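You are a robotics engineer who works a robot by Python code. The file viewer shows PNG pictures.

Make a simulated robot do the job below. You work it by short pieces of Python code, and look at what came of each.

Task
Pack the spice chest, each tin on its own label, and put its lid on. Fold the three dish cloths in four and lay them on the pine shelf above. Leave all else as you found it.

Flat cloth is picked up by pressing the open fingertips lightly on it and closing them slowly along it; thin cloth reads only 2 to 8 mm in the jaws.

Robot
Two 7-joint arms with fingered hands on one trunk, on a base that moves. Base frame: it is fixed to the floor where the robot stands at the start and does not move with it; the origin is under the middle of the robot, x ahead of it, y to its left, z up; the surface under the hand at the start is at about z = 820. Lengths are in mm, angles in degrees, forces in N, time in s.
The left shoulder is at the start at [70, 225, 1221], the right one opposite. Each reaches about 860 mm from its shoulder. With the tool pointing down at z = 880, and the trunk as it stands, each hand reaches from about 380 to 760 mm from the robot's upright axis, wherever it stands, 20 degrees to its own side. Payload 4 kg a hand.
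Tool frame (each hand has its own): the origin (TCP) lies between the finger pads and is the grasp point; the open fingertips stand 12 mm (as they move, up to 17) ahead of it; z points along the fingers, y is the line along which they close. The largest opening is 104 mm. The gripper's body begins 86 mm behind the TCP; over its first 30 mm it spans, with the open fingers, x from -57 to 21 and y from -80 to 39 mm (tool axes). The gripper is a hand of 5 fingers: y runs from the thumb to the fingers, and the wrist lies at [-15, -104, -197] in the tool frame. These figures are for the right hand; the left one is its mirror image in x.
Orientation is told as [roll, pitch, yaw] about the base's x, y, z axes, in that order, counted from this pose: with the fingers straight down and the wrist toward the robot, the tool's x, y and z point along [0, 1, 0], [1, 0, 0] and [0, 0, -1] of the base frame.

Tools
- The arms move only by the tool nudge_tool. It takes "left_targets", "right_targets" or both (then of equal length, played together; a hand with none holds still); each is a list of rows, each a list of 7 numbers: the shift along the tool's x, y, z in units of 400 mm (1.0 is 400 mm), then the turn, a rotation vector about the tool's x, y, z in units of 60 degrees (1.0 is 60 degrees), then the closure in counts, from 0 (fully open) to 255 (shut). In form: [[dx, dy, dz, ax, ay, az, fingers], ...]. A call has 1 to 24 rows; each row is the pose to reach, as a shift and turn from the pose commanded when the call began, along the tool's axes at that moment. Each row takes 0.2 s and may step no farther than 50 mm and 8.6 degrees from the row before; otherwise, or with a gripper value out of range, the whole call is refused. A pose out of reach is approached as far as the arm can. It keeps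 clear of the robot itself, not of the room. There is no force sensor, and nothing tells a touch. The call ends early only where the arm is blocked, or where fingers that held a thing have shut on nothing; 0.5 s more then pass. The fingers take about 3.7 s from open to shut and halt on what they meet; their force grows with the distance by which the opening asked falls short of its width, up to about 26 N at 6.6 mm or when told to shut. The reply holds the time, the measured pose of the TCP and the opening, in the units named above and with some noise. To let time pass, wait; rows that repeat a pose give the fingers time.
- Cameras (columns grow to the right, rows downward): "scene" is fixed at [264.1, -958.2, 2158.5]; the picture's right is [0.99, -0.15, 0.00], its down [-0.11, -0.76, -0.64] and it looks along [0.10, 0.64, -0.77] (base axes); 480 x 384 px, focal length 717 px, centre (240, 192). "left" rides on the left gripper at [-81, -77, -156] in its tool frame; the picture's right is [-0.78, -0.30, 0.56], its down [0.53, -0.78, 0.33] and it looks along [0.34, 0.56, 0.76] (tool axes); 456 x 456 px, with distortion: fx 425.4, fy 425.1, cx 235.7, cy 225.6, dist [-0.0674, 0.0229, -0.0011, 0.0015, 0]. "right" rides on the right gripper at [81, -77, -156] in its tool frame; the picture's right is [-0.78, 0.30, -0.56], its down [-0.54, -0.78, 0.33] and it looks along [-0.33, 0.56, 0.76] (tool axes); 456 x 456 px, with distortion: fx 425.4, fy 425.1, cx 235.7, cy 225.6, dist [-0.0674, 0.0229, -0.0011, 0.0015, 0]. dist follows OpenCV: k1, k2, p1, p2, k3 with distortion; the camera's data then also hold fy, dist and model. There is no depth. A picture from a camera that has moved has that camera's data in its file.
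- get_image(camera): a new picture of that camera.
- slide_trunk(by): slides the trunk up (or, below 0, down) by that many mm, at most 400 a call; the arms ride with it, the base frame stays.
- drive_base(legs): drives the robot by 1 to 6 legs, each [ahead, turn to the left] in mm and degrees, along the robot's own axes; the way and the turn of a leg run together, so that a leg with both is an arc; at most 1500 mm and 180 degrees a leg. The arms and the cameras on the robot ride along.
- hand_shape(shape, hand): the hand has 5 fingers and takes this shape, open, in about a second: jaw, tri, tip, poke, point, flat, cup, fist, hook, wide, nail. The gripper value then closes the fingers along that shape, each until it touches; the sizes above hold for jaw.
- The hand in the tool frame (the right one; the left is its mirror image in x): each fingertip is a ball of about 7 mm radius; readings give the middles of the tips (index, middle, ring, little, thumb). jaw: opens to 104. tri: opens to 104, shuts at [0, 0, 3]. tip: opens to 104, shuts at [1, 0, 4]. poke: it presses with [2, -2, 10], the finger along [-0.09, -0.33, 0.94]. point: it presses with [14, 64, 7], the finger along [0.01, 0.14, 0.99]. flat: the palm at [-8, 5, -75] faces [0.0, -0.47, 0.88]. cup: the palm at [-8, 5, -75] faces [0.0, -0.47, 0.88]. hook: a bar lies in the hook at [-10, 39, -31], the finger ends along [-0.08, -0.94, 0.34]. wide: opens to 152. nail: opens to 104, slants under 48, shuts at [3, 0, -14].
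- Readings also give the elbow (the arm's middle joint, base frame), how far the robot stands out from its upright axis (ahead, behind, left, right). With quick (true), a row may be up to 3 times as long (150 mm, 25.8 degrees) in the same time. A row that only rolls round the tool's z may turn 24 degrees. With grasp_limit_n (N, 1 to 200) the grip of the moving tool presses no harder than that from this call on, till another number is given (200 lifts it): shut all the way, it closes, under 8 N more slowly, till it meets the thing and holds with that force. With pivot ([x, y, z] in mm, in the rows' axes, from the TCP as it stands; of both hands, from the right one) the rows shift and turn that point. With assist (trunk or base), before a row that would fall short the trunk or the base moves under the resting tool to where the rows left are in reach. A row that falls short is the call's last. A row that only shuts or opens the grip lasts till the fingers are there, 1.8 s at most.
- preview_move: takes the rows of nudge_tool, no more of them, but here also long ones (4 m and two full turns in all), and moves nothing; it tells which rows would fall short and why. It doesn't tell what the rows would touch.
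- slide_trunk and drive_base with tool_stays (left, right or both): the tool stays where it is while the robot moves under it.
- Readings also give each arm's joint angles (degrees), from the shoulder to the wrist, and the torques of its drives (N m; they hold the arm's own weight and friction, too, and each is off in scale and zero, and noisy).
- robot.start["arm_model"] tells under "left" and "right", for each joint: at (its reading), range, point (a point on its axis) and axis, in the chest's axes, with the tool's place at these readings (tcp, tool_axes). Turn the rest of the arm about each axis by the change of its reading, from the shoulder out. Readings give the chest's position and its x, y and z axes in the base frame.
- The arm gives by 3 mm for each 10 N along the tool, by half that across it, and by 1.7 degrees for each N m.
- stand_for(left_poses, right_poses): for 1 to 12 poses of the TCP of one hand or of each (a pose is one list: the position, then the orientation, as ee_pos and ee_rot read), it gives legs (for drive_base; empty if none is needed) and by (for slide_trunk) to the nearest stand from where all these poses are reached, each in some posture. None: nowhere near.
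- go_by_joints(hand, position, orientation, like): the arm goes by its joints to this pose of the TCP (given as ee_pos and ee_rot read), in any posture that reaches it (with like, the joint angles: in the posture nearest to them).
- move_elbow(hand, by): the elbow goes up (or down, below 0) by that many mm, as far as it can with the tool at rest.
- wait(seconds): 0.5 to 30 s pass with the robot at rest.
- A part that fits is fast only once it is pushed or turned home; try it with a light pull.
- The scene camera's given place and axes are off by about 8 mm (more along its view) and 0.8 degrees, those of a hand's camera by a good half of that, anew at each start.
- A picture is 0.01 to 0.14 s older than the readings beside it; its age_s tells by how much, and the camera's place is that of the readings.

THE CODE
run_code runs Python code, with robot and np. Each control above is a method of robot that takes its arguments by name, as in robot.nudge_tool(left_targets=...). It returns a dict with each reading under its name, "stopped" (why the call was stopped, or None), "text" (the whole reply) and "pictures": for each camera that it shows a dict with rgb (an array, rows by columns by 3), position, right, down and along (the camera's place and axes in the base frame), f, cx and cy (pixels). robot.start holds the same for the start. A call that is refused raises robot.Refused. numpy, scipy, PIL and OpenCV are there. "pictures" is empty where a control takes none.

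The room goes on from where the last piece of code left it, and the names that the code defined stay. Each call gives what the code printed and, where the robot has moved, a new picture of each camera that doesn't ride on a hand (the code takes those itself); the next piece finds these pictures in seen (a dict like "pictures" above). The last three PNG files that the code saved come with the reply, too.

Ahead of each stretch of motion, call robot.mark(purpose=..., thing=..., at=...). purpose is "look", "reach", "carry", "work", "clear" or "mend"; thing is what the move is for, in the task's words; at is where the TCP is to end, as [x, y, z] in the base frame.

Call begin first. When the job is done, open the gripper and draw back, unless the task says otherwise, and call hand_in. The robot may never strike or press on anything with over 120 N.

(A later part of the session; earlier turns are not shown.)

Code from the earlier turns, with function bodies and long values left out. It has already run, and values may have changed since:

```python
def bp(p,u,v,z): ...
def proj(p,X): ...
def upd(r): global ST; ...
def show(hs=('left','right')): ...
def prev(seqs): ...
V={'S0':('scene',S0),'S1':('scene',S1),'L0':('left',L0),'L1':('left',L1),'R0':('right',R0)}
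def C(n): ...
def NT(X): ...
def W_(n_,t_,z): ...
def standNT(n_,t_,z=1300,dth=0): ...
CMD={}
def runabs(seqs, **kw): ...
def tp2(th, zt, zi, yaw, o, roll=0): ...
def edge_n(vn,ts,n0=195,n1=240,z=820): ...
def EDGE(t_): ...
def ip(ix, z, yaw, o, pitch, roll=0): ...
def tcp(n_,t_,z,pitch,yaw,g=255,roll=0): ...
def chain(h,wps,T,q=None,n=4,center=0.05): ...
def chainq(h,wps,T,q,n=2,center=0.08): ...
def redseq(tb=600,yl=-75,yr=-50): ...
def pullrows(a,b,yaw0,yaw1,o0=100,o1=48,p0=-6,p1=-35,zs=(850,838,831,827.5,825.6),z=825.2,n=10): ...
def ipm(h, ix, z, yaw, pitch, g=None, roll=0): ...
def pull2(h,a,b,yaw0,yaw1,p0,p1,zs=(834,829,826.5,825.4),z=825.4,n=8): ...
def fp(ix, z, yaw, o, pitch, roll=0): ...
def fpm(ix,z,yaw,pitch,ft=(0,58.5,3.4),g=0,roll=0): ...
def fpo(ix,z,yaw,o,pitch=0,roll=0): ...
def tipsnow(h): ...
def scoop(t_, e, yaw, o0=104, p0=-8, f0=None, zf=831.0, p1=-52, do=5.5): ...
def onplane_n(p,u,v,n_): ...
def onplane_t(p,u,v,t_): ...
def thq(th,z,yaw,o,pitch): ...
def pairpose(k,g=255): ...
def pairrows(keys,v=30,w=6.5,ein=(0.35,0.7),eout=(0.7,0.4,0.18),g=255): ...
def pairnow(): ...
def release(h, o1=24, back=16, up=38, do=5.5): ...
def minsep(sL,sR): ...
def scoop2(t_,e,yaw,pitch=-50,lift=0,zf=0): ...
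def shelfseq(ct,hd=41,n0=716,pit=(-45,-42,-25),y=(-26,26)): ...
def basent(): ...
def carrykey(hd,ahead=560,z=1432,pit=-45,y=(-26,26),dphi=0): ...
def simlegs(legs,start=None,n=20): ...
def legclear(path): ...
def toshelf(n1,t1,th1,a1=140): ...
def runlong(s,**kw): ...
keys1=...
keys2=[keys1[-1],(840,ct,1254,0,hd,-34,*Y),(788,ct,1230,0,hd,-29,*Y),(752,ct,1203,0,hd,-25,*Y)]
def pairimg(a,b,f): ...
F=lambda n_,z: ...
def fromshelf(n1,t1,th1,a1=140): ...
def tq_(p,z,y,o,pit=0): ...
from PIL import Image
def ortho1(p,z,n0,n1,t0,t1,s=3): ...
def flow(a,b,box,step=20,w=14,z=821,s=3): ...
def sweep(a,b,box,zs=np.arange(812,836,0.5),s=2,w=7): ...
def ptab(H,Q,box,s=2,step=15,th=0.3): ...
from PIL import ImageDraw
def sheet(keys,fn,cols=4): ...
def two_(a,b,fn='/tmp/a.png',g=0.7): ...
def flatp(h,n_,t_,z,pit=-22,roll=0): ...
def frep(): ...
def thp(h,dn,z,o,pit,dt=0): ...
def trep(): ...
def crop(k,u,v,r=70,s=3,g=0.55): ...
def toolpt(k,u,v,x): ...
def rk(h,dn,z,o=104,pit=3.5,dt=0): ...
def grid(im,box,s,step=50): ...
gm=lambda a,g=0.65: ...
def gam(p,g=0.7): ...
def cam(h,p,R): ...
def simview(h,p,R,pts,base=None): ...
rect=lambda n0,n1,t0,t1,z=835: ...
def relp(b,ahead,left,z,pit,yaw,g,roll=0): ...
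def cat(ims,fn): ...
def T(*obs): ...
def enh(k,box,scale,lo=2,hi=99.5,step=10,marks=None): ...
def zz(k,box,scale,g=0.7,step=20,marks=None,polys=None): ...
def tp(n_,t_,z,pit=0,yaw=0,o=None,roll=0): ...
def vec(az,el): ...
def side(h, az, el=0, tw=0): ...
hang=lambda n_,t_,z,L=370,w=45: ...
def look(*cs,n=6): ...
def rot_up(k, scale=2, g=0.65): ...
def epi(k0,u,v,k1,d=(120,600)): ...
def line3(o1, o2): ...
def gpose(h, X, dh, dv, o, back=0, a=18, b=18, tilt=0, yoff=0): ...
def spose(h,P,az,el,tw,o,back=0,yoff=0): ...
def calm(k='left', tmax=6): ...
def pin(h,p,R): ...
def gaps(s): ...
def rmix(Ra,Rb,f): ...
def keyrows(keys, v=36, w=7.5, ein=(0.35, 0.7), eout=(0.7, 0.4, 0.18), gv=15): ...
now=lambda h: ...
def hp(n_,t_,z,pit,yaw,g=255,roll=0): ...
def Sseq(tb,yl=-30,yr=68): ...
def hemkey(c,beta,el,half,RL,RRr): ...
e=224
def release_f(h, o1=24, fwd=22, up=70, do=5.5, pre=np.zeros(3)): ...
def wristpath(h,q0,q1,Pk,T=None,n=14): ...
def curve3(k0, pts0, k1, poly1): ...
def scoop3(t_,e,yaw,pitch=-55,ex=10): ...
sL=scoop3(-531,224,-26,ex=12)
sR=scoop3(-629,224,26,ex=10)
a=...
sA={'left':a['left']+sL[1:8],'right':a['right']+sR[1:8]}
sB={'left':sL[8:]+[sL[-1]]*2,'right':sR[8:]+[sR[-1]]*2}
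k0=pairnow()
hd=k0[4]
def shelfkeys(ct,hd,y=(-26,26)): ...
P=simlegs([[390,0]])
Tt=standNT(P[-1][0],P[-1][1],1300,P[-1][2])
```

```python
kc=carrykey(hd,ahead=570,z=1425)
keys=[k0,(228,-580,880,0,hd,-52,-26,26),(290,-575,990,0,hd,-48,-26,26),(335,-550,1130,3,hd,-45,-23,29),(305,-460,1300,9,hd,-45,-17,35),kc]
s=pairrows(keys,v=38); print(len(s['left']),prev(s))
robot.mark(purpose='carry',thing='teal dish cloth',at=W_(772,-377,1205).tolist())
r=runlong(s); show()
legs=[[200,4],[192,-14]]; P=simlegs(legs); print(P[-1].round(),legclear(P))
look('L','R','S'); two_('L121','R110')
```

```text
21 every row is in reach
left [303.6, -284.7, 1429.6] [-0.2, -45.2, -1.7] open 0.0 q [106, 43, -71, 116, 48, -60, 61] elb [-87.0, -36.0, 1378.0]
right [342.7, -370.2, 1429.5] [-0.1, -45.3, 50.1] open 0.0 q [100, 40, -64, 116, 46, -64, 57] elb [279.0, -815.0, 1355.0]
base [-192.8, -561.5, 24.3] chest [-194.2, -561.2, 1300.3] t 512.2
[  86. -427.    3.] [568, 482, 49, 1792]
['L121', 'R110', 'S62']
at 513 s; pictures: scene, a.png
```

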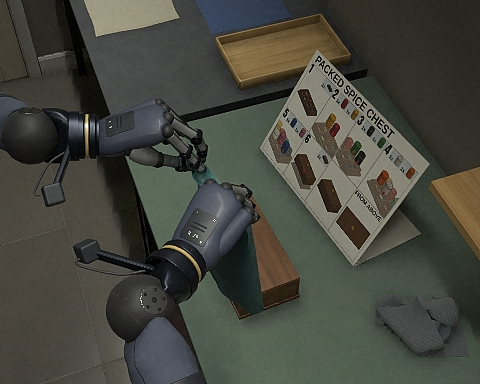

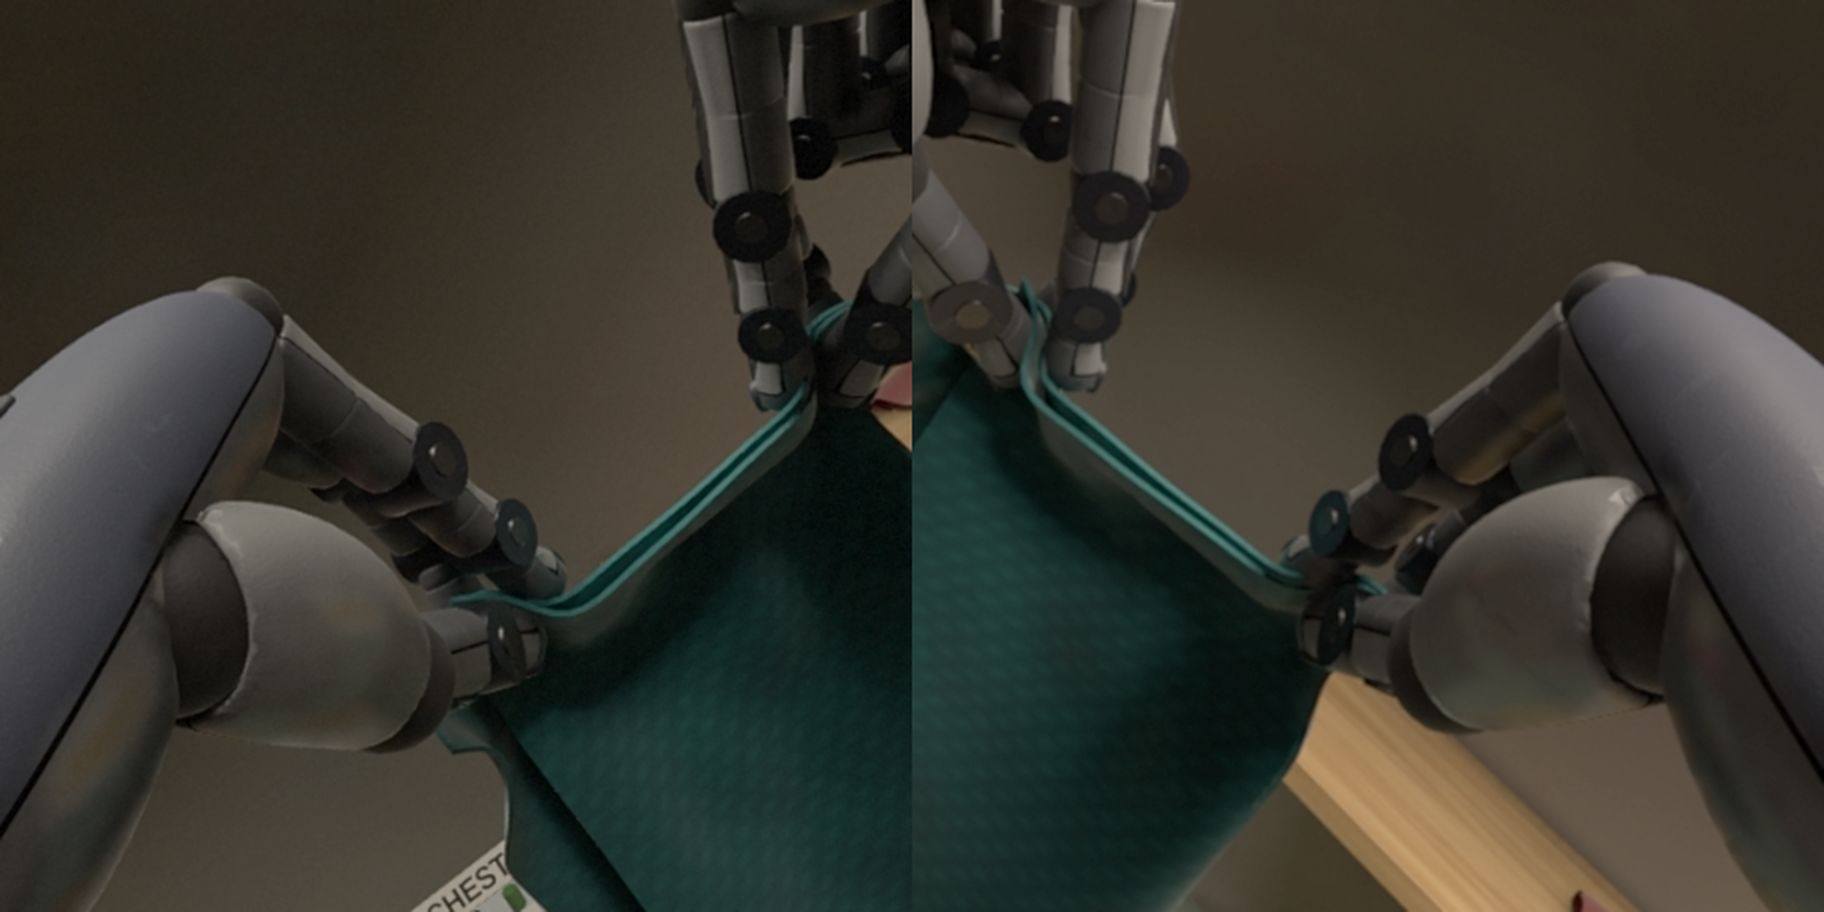

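```python
r=upd(robot.drive_base(legs=legs)); CMD.clear(); print(np.round(basent(),1)); k0=pairnow(); print(np.round(k0,1))
calm('left')
look('L','R','S'); two_('L122','R111'); cat([zz('S63',(280,60,480,384),3)],'/tmp/b.png')
```

```text
[  85.1 -425.7    3.4]
[ 653.5 -393.8 1425.4    3.3   46.3  -45.1  -22.5   29.7]
['L122', 'R111', 'S63']
at 518 s; pictures: scene, a.png, b.png
```

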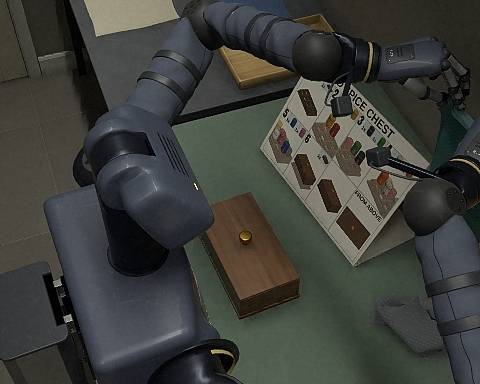

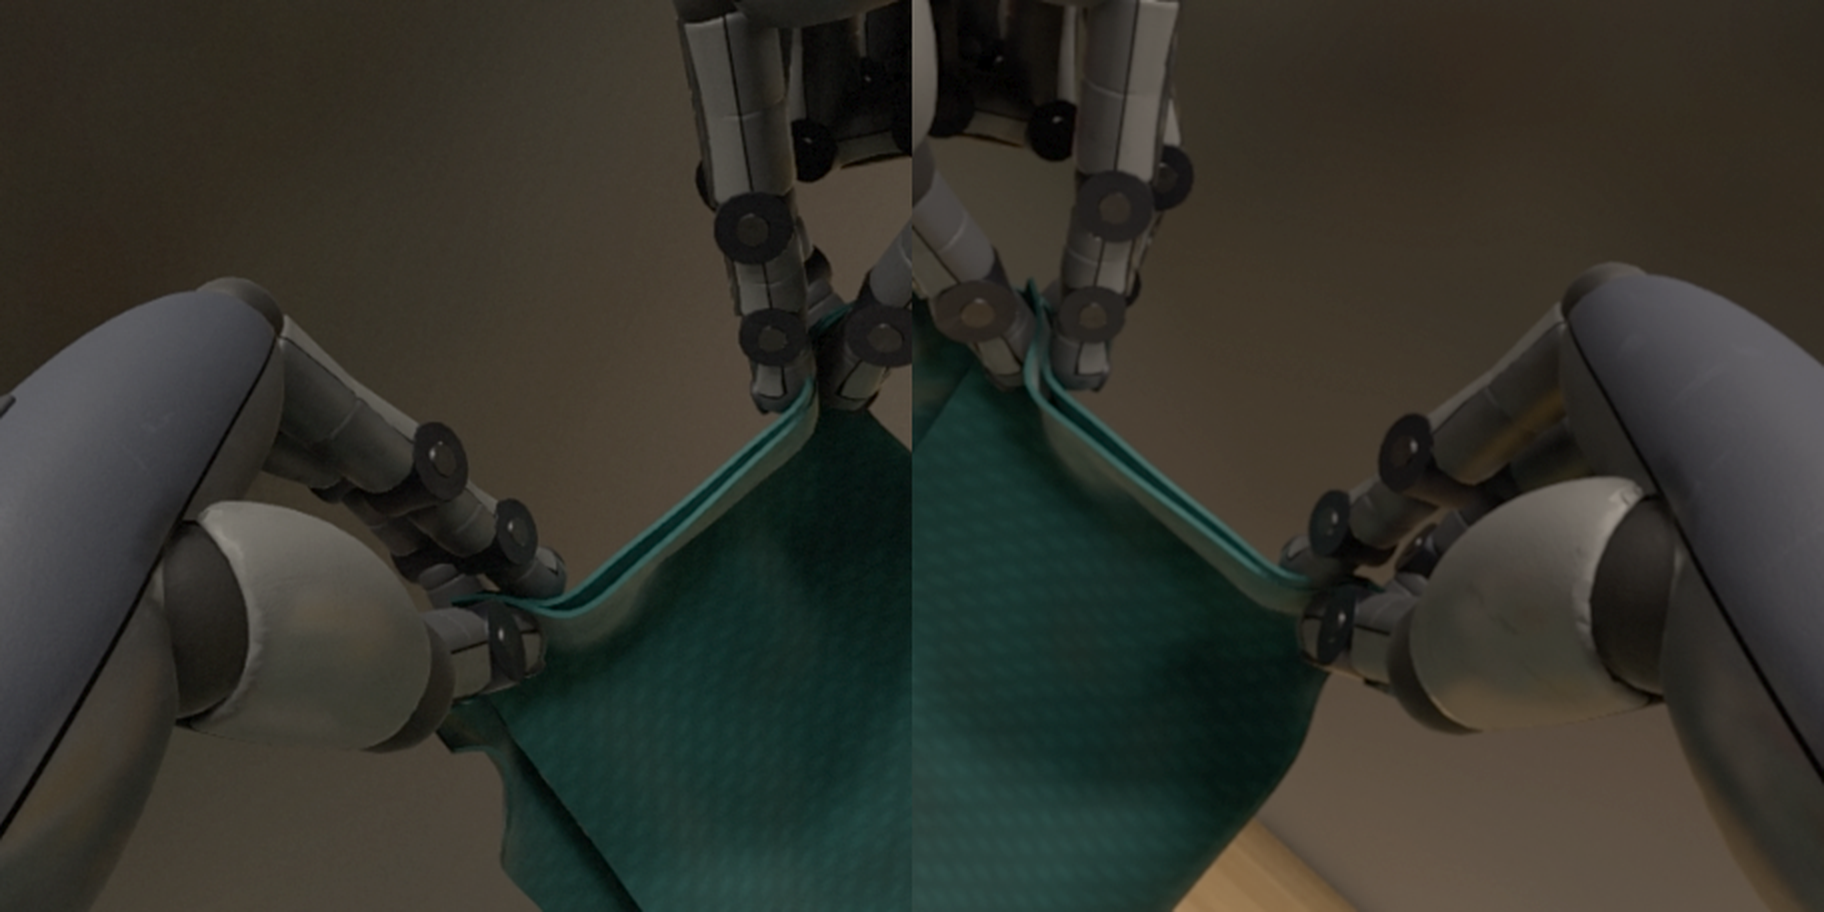

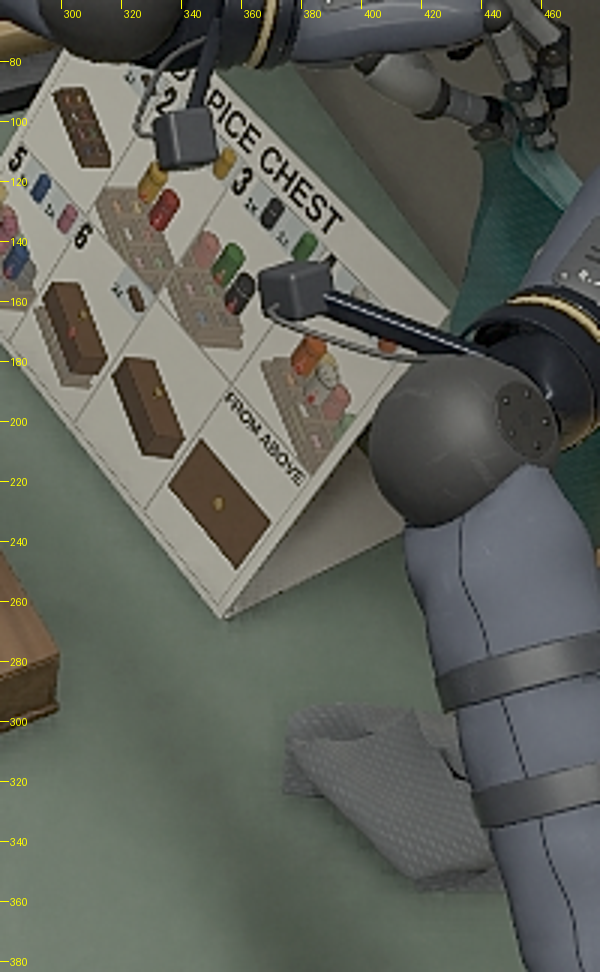

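```python
hd=46.8; K=shelfkeys(-381,hd)
s=pairrows([k0]+K[:5],v=24); print(len(s['left']),prev(s))
robot.mark(purpose='work',thing='teal dish cloth',at=W_(772,-381,1205).tolist())
r=runlong(s); show()
look('L','R','S'); two_('L123','R112'); cat([zz('S64',(380,100,480,300),4)],'/tmp/b.png')
```

```text
18 every row is in reach
left [940.3, -159.9, 1271.6] [0.1, -38.1, -15.0] open 0.0 q [93, 22, -83, 58, 70, -24, 19] elb [456.0, 6.0, 1320.0]
right [958.2, -252.2, 1272.2] [0.1, -38.3, 36.8] open 0.0 q [89, 21, -75, 64, 47, -33, 36] elb [616.0, -627.0, 1299.0]
base [163.5, -402.2, 14.2] chest [163.8, -404.6, 1300.3] t 521.7
['L123', 'R112', 'S64']
at 522 s; pictures: scene, a.png, b.png
```

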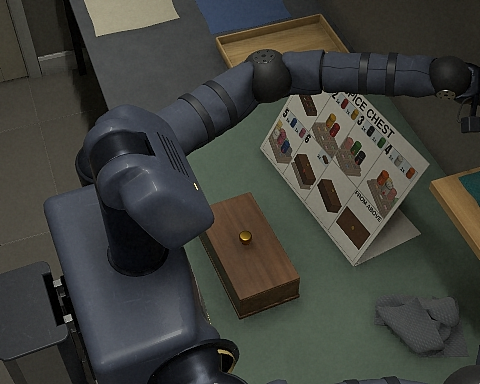

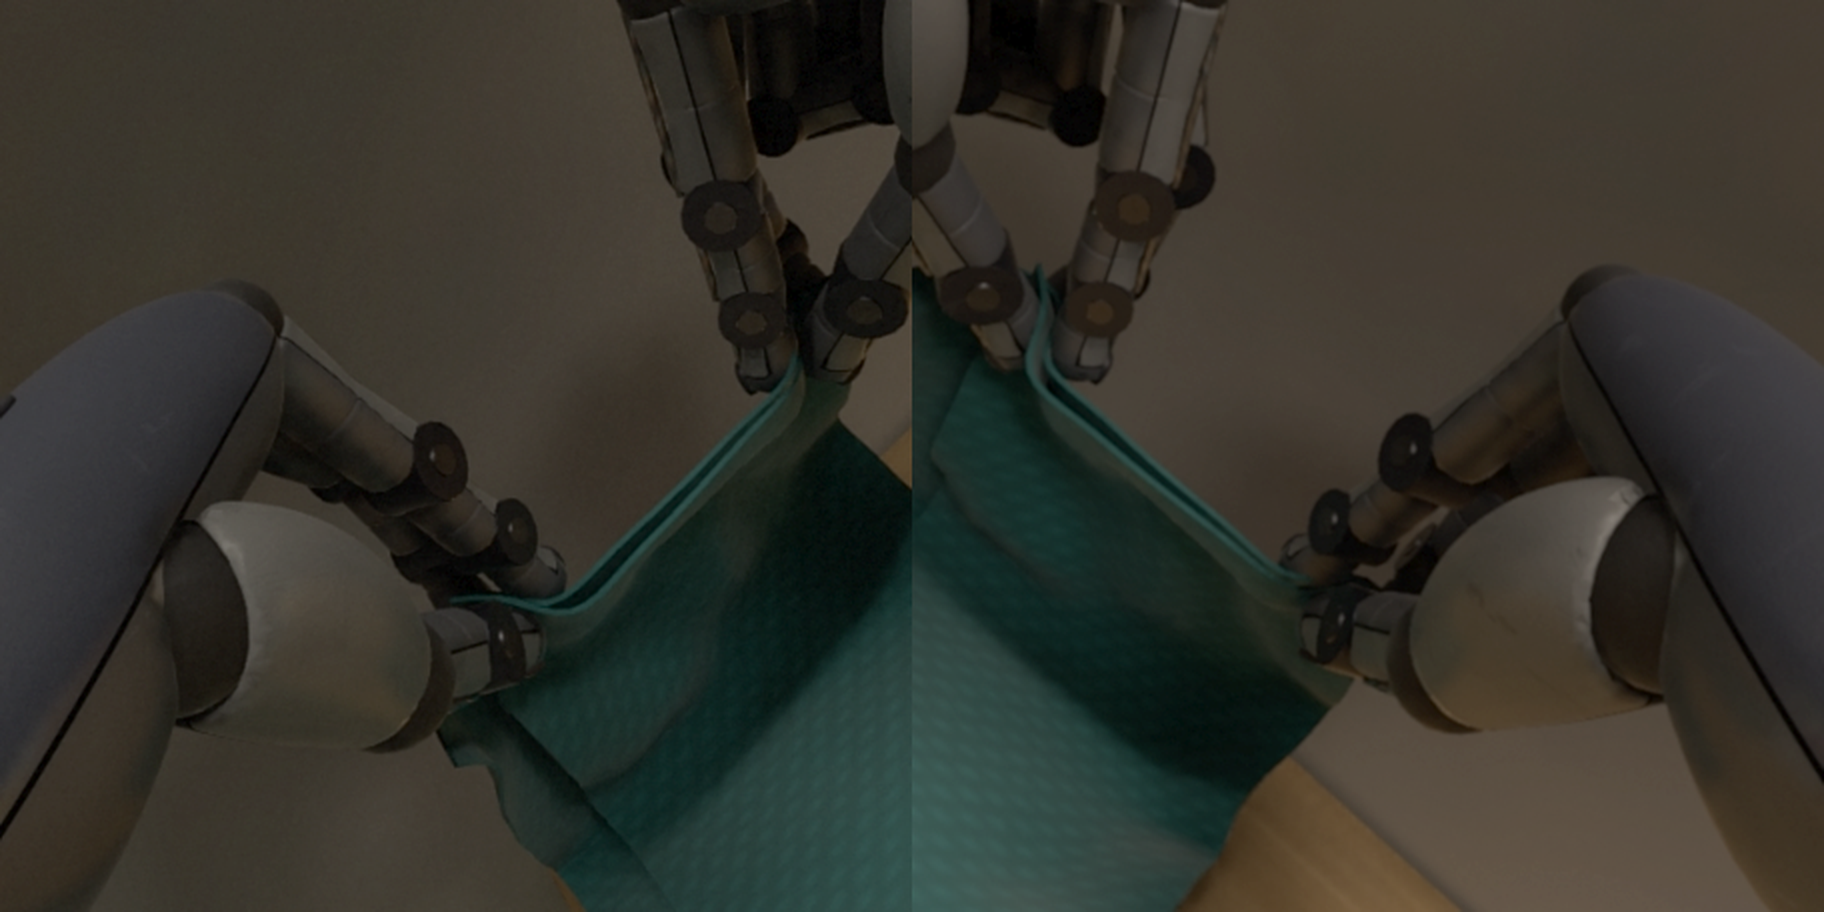

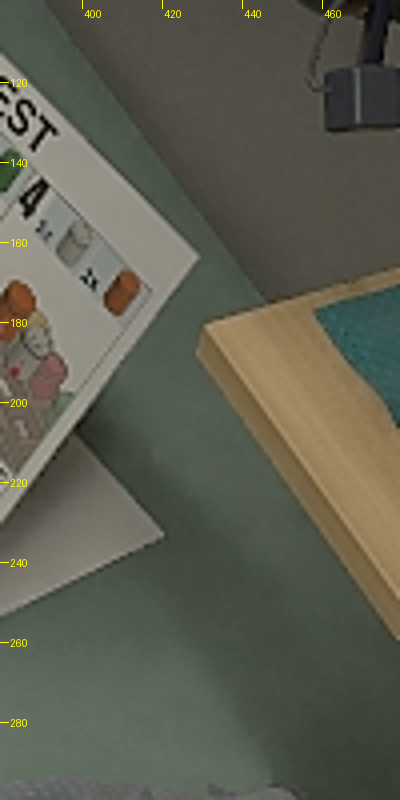

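```python
for nm,u,v in [('shelf corner',430.5,181),('cloth corner',458,177),('end edge',479,205),('side',479,171.5),('shelf front',479,250)]: print(nm,NT(bp(C('S64'),u,v,1172)).round())
for k,u,v in [('R112',160,452),('R112',138,450),('R112',190,376),('L123',278,436),('L123',290,455),('L123',443,226)]: print(k,u,v,NT(bp(C(k),u,v,1174)).round())
```

```text
shelf corner [[ 693. -294. 1172.]]
cloth corner [[ 745. -302. 1172.]]
end edge [[ 746. -373. 1172.]]
side [[ 789. -303. 1172.]]
shelf front [[ 693. -458. 1172.]]
R112 160 452 [[ 908. -459. 1174.]]
R112 138 450 [[ 898. -448. 1174.]]
R112 190 376 [[ 980. -448. 1174.]]
L123 278 436 [[ 938. -293. 1174.]]
L123 290 455 [[ 919. -293. 1174.]]
L123 443 226 [[ 979. -475. 1174.]]
at 522 s; pictures: none, as the robot has not moved
```

```python
Y=(-26,26); ct=-381
s=pairrows([K[4],(855,ct,1262,0,hd,-34,*Y),(808,ct,1236,0,hd,-30,*Y),(778,ct,1198,0,hd,-27,*Y)],v=20); print(len(s['left']),prev(s))
r=runlong(s); show()
look('L','R','S'); two_('L124','R113'); cat([zz('S65',(380,100,480,300),4)],'/tmp/b.png')
```

```text
10 every row is in reach
left [826.1, -182.1, 1203.2] [-0.2, -27.3, -15.2] open 0.0 q [90, 35, -85, 90, 53, -40, 42] elb [407.0, 68.0, 1302.0]
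right [843.4, -273.2, 1202.6] [0.0, -27.3, 36.8] open 0.0 q [85, 31, -77, 93, 41, -52, 51] elb [607.0, -685.0, 1276.0]
base [163.5, -402.2, 14.2] chest [163.8, -404.6, 1299.0] t 524.0
['L124', 'R113', 'S65']
at 524 s; pictures: scene, a.png, b.png
```

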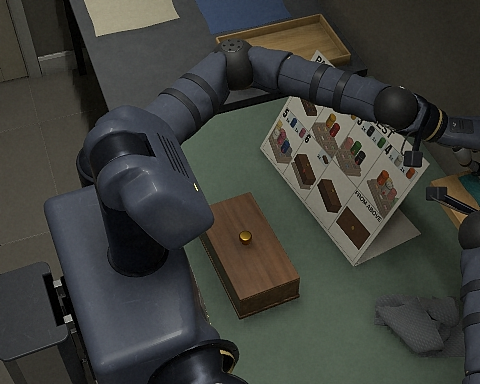

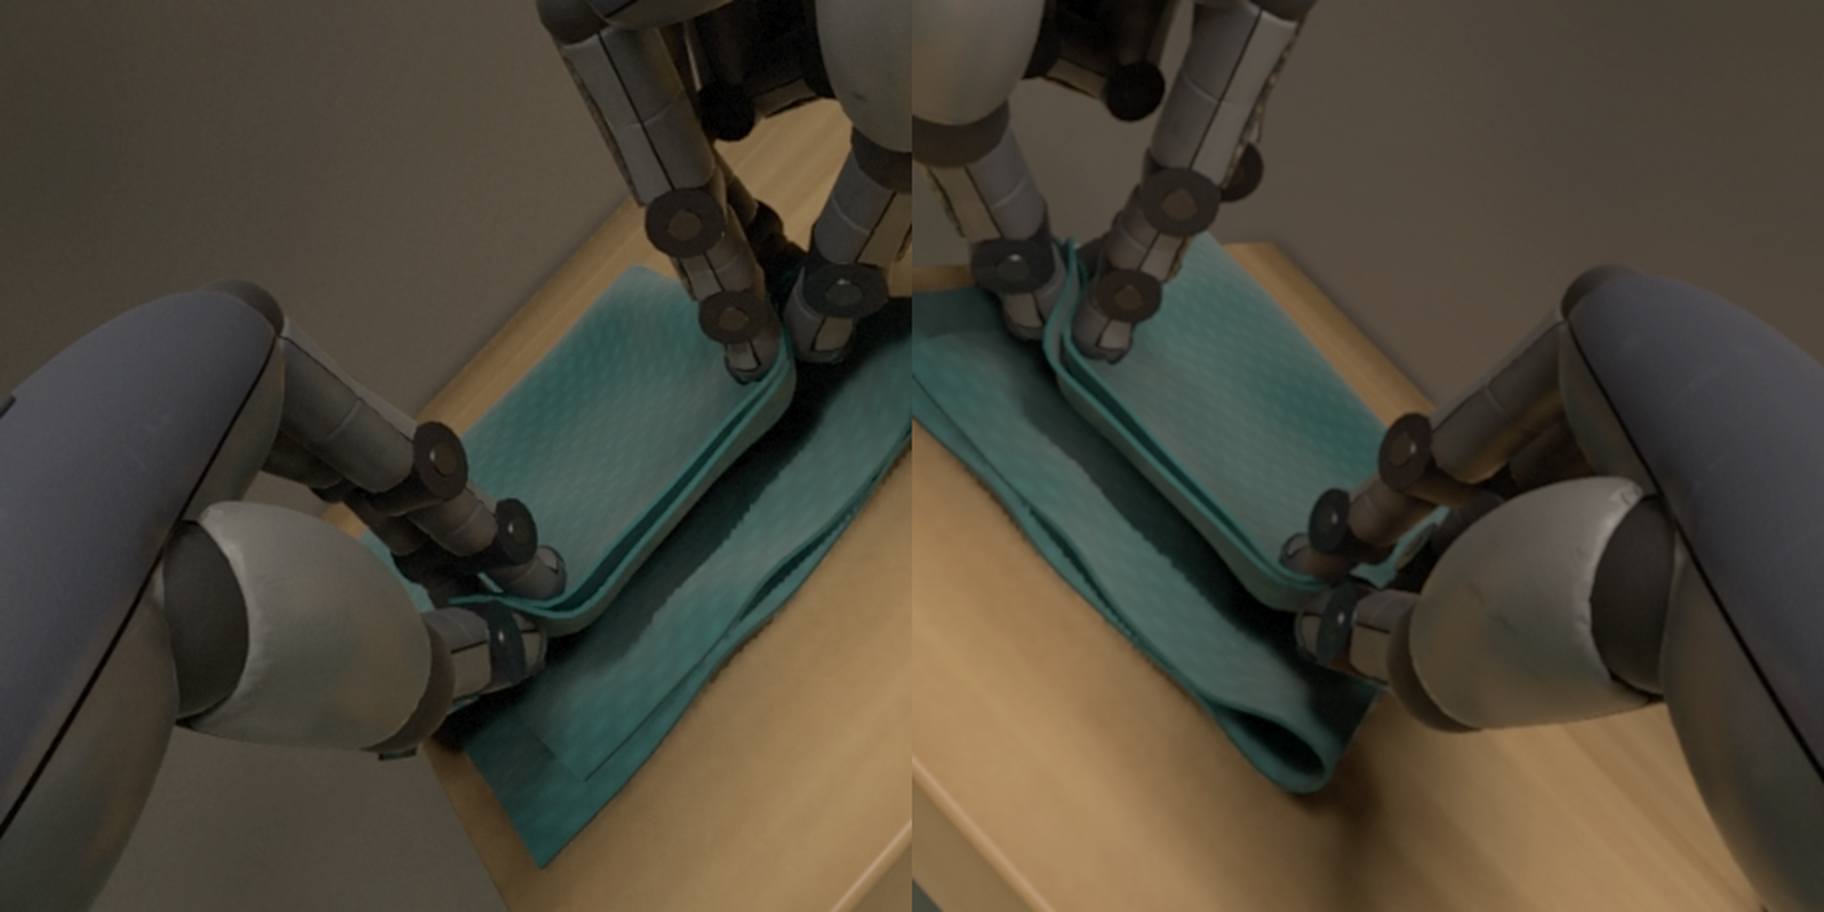

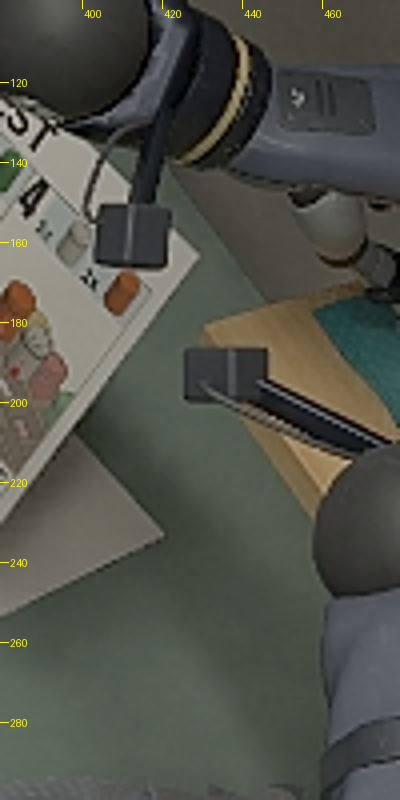

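```python
bx=(690,960,-500,-270)
cat([grid(gm(ortho1(C(k),1174,*bx,3)),bx,3) for k in ('L124','R113')],'/tmp/a.png')
print(T(('L124',800/2,560/2),('R113',(1060-912)/2,540/2)))
print('crease top',onplane_n(C('L124'),635/2,266/2,895),onplane_n(C('R113'),(1205-912)/2,235/2,895))
```

```text
(array([ 734.1, -380.8, 1189.1]), array([0.5, 0.5]))
crease top [ 895.  -453.  1182.5] [ 895.  -299.2 1185.8]
at 524 s; pictures: a.png
```

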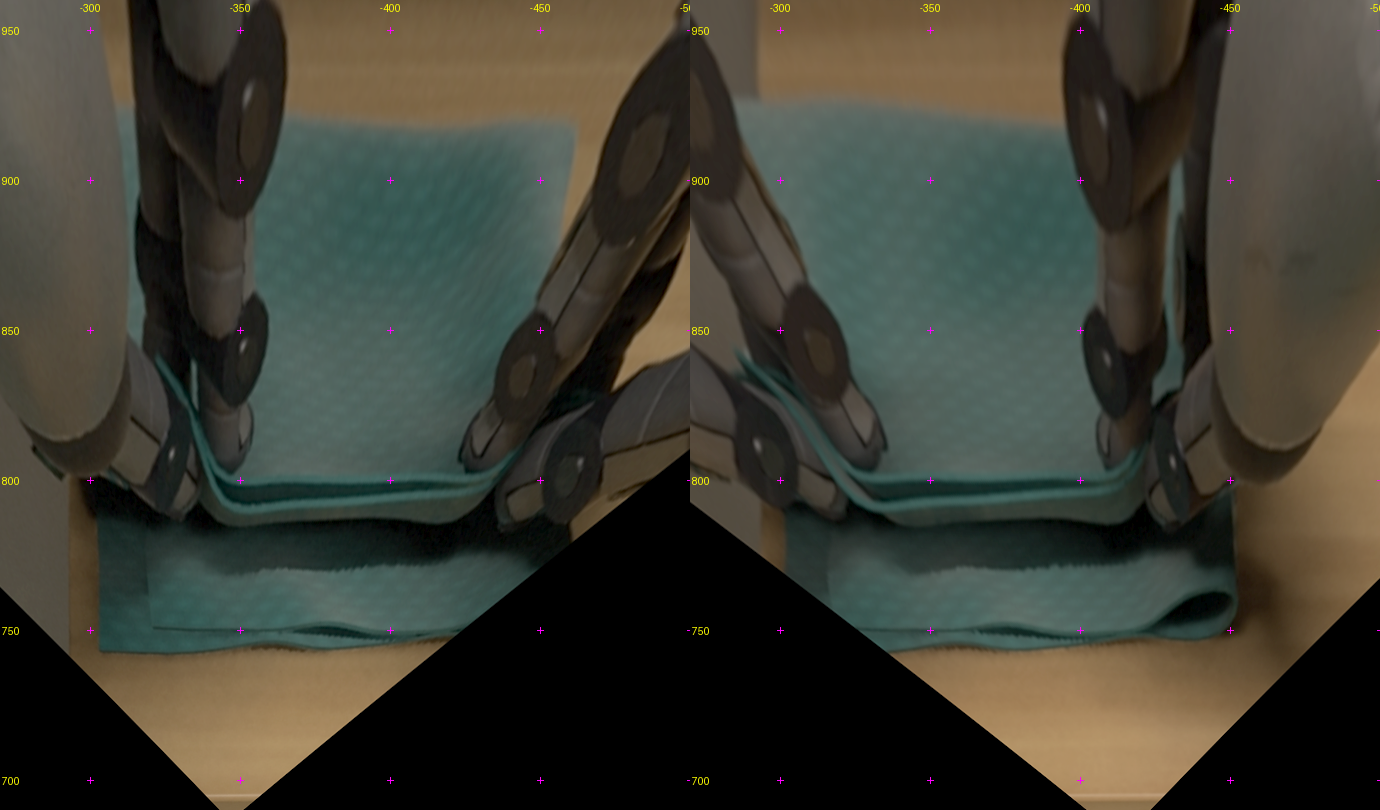

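```python
kk=pairpose((777,ct,1193,0,hd,-26,*Y)); sv=dict(CMD)
for h in kk: CMD[h]=kk[h][:2]
s={h:[kk[h]]+release(h,back=34,up=52) for h in kk}
CMD.update(sv); print(prev(s))
robot.mark(purpose='clear',thing='teal dish cloth',at=s['right'][-1][0].tolist())
r=runabs(s); show()
look('L','R','S'); two_('L125','R114')
cat([grid(gm(ortho1(C(k),1180,*bx,3)),bx,3) for k in ('L125','R114')],'/tmp/b.png')
```

```text
every row is in reach
left [779.9, -169.5, 1254.8] [0.1, -25.9, -15.3] open 39.2 q [96, 41, -83, 99, 60, -47, 41] elb [378.0, 91.0, 1331.0]
right [805.4, -302.1, 1254.6] [0.1, -26.1, 36.8] open 38.6 q [89, 36, -74, 102, 48, -60, 50] elb [599.0, -713.0, 1301.0]
base [163.5, -402.2, 14.2] chest [163.7, -404.8, 1300.3] t 526.3
['L125', 'R114', 'S66']
at 526 s; pictures: scene, a.png, b.png
```

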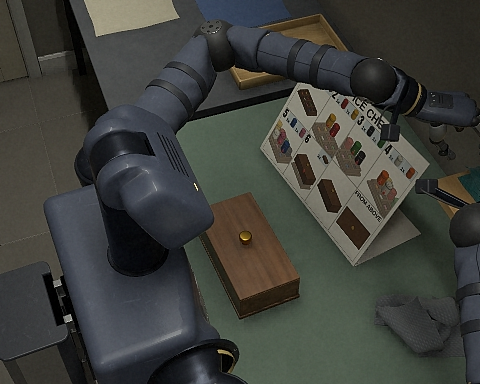

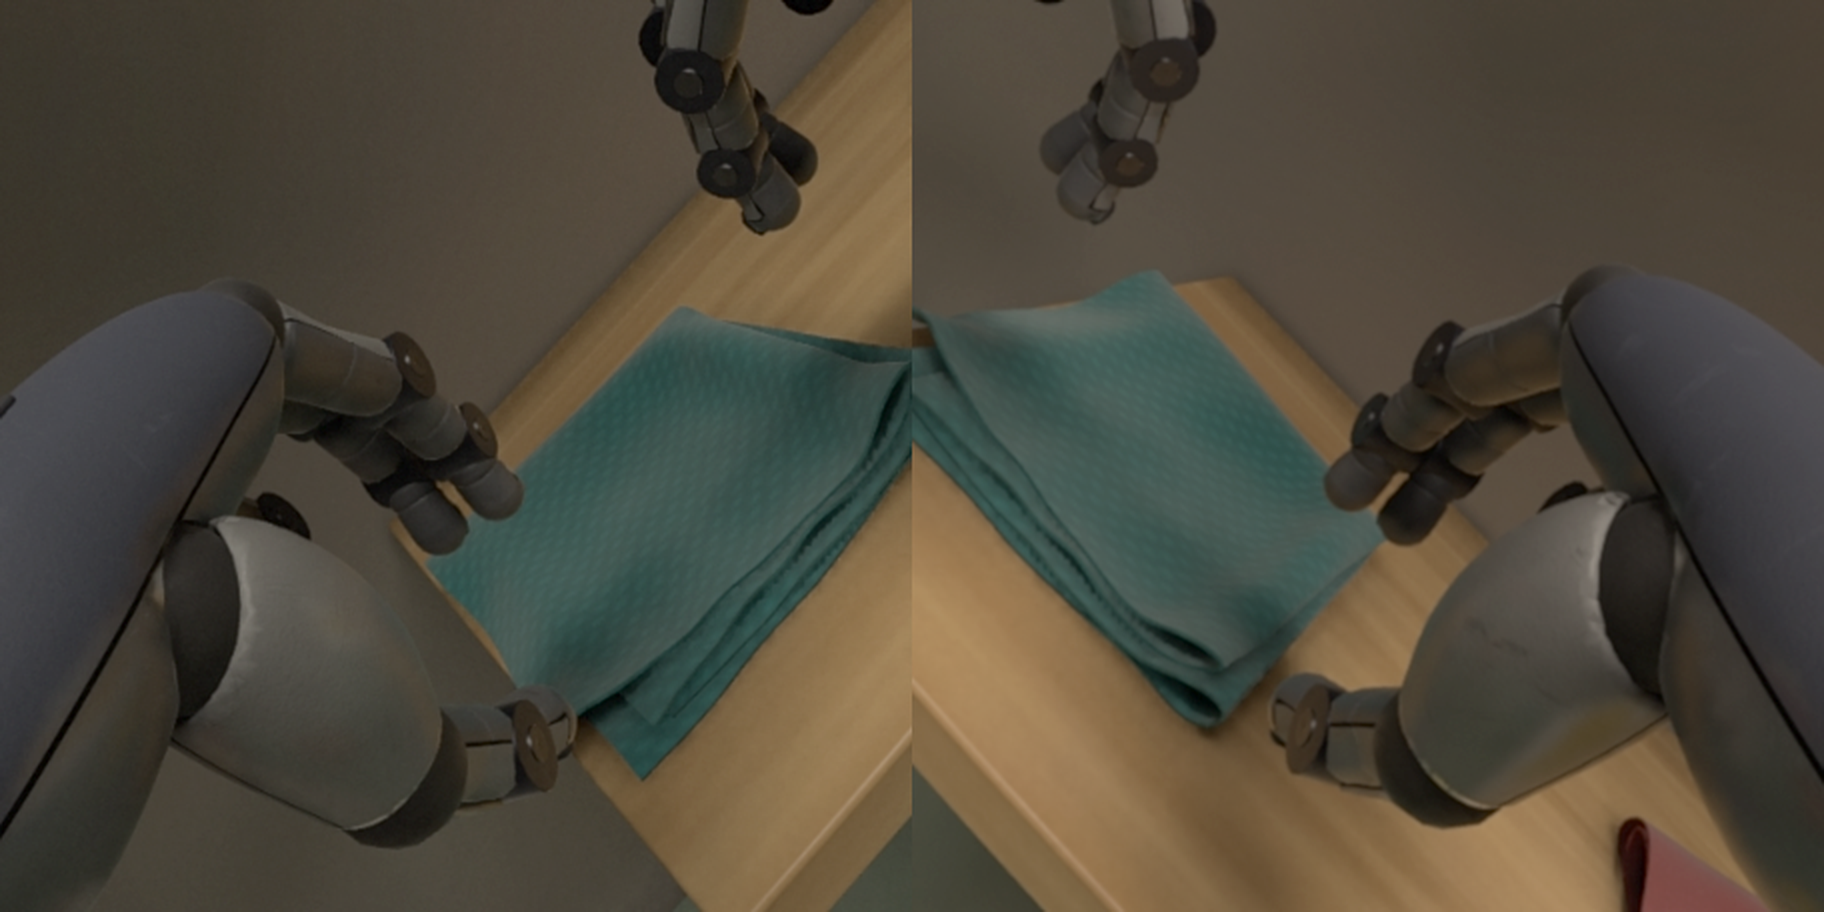

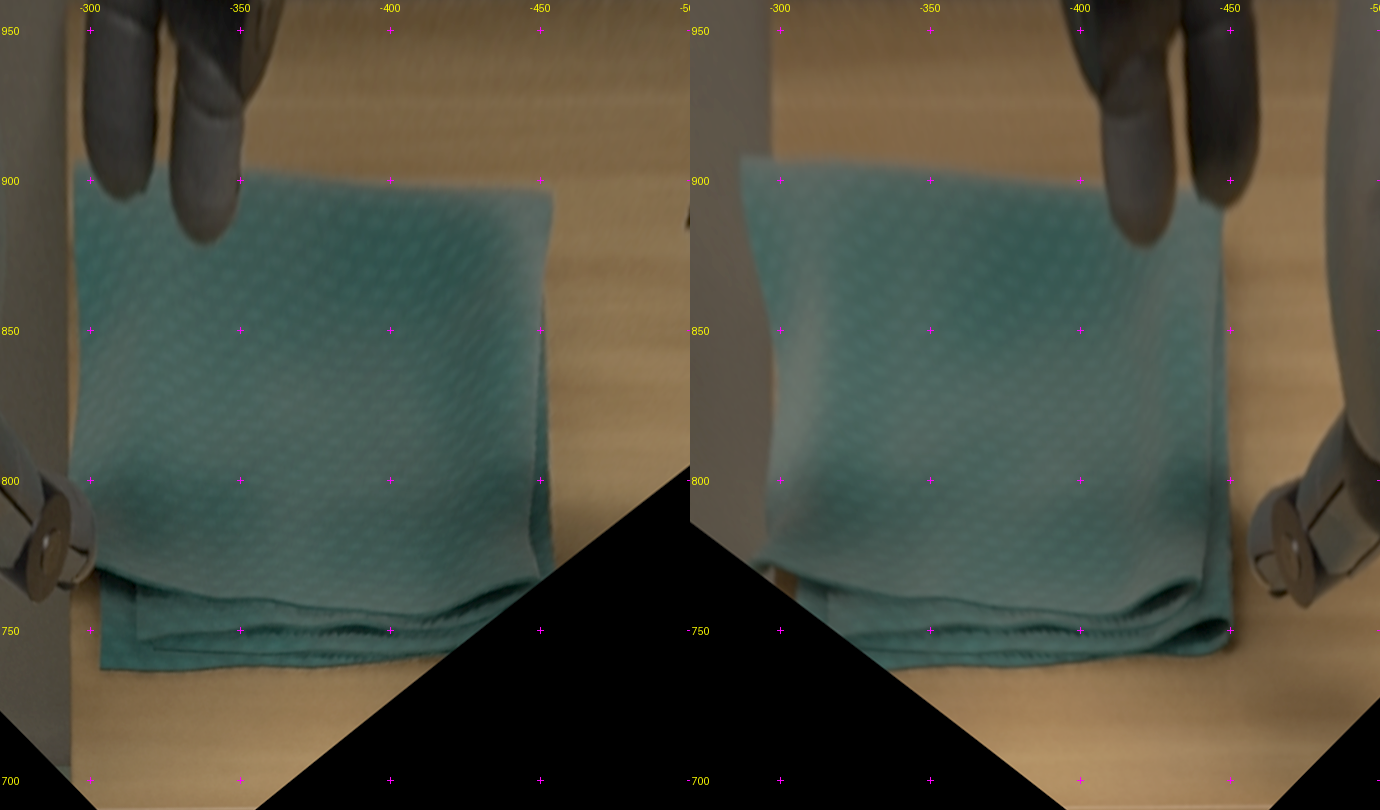

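```python
def views_of(P,minpx=0):
    out=[]
    for k in V:
        if k[0] not in 'LR': continue
        try: q=C(k)
        except Exception: continue
        d=(P-np.array(q['position']))@np.array(q['along'])
        if d<50: continue
        uv=proj(q,P[None])[0]
        if 20<uv[0]<436 and 20<uv[1]<436: out.append((k,round(d),uv.round().tolist()))
    return out
vy=views_of(W_(680,-650,835)); print([v for v in vy if v[1]<620])
def crops(vs,P,half=130,sz=420,fn='/tmp/a.png',cols=4):
    ims=[]
    for k in vs:
        q=C(k); d=(P-np.array(q['position']))@np.array(q['along']); uv=proj(q,P[None])[0]; r=int(half*q['f']/d)
        b=(int(uv[0])-r,int(uv[1])-r,int(uv[0])+r,int(uv[1])+r)
        im=Image.fromarray(gm(V[k][1]['rgb'],0.75)).crop(b).resize((sz,sz),Image.BICUBIC); ImageDraw.Draw(im).text((4,4),f'{k} {b}',fill=(255,0,255)); ims.append(np.array(im))
    while len(ims)%cols: ims.append(ims[0]*0)
    Image.fromarray(np.vstack([np.hstack(ims[i:i+cols]) for i in range(0,len(ims),cols)])).save(fn)
ks=[v[0] for v in sorted(vy,key=lambda v:v[1])[:16]]
crops(ks,W_(680,-650,835))
```

```text
[('R0', 485, [396.0, 253.0]), ('R1', 546, [343.0, 270.0]), ('R11', 523, [394.0, 217.0]), ('R89', 395, [226.0, 80.0]), ('L108', 571, [276.0, 306.0]), ('L109', 565, [274.0, 304.0]), ('R96', 507, [416.0, 129.0]), ('R101', 541, [172.0, 361.0]), ('R104', 340, [344.0, 417.0]), ('L116', 546, [121.0, 37.0]), ('L117', 603, [144.0, 57.0])]
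at 526 s; pictures: a.png
```

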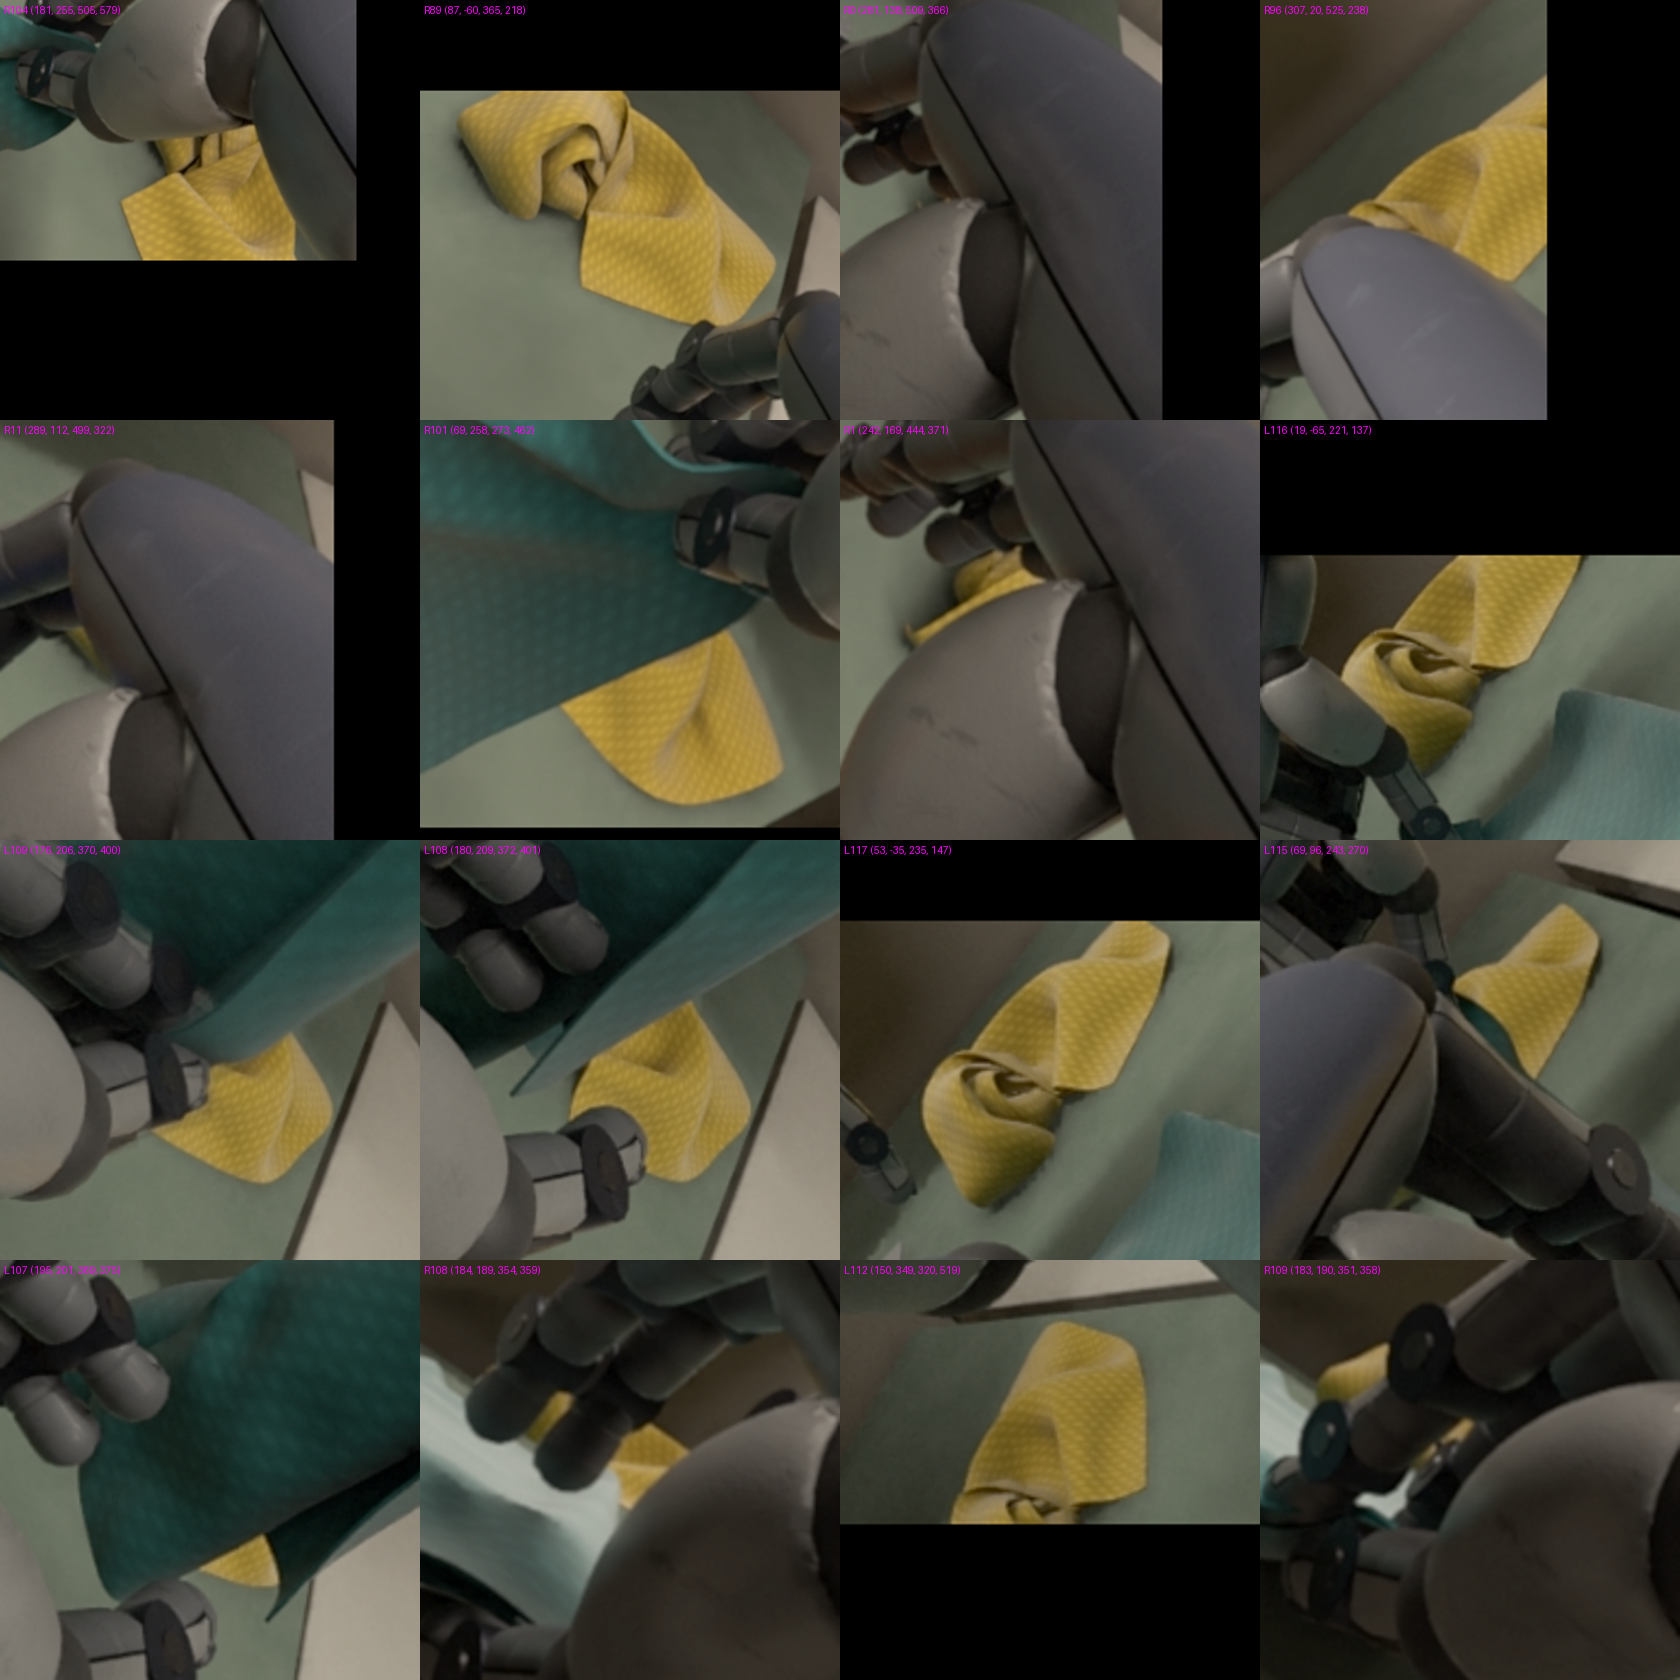

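```python
by=(560,800,-800,-520)
cat([grid(gm(ortho1(C(k),830,*by,2)),by,2) for k in ('R89','R104','L117')],'/tmp/a.png')
cat([zz('R104',(260,350,420,456),5,0.8),zz('R89',(180,50,340,170),5,0.8)],'/tmp/b.png')
cat([zz('L116',(60,0,190,110),6,0.8),zz('L117',(80,0,210,130),6,0.8)],'/tmp/c.png')
```

```text
at 526 s; pictures: a.png, b.png, c.png
```

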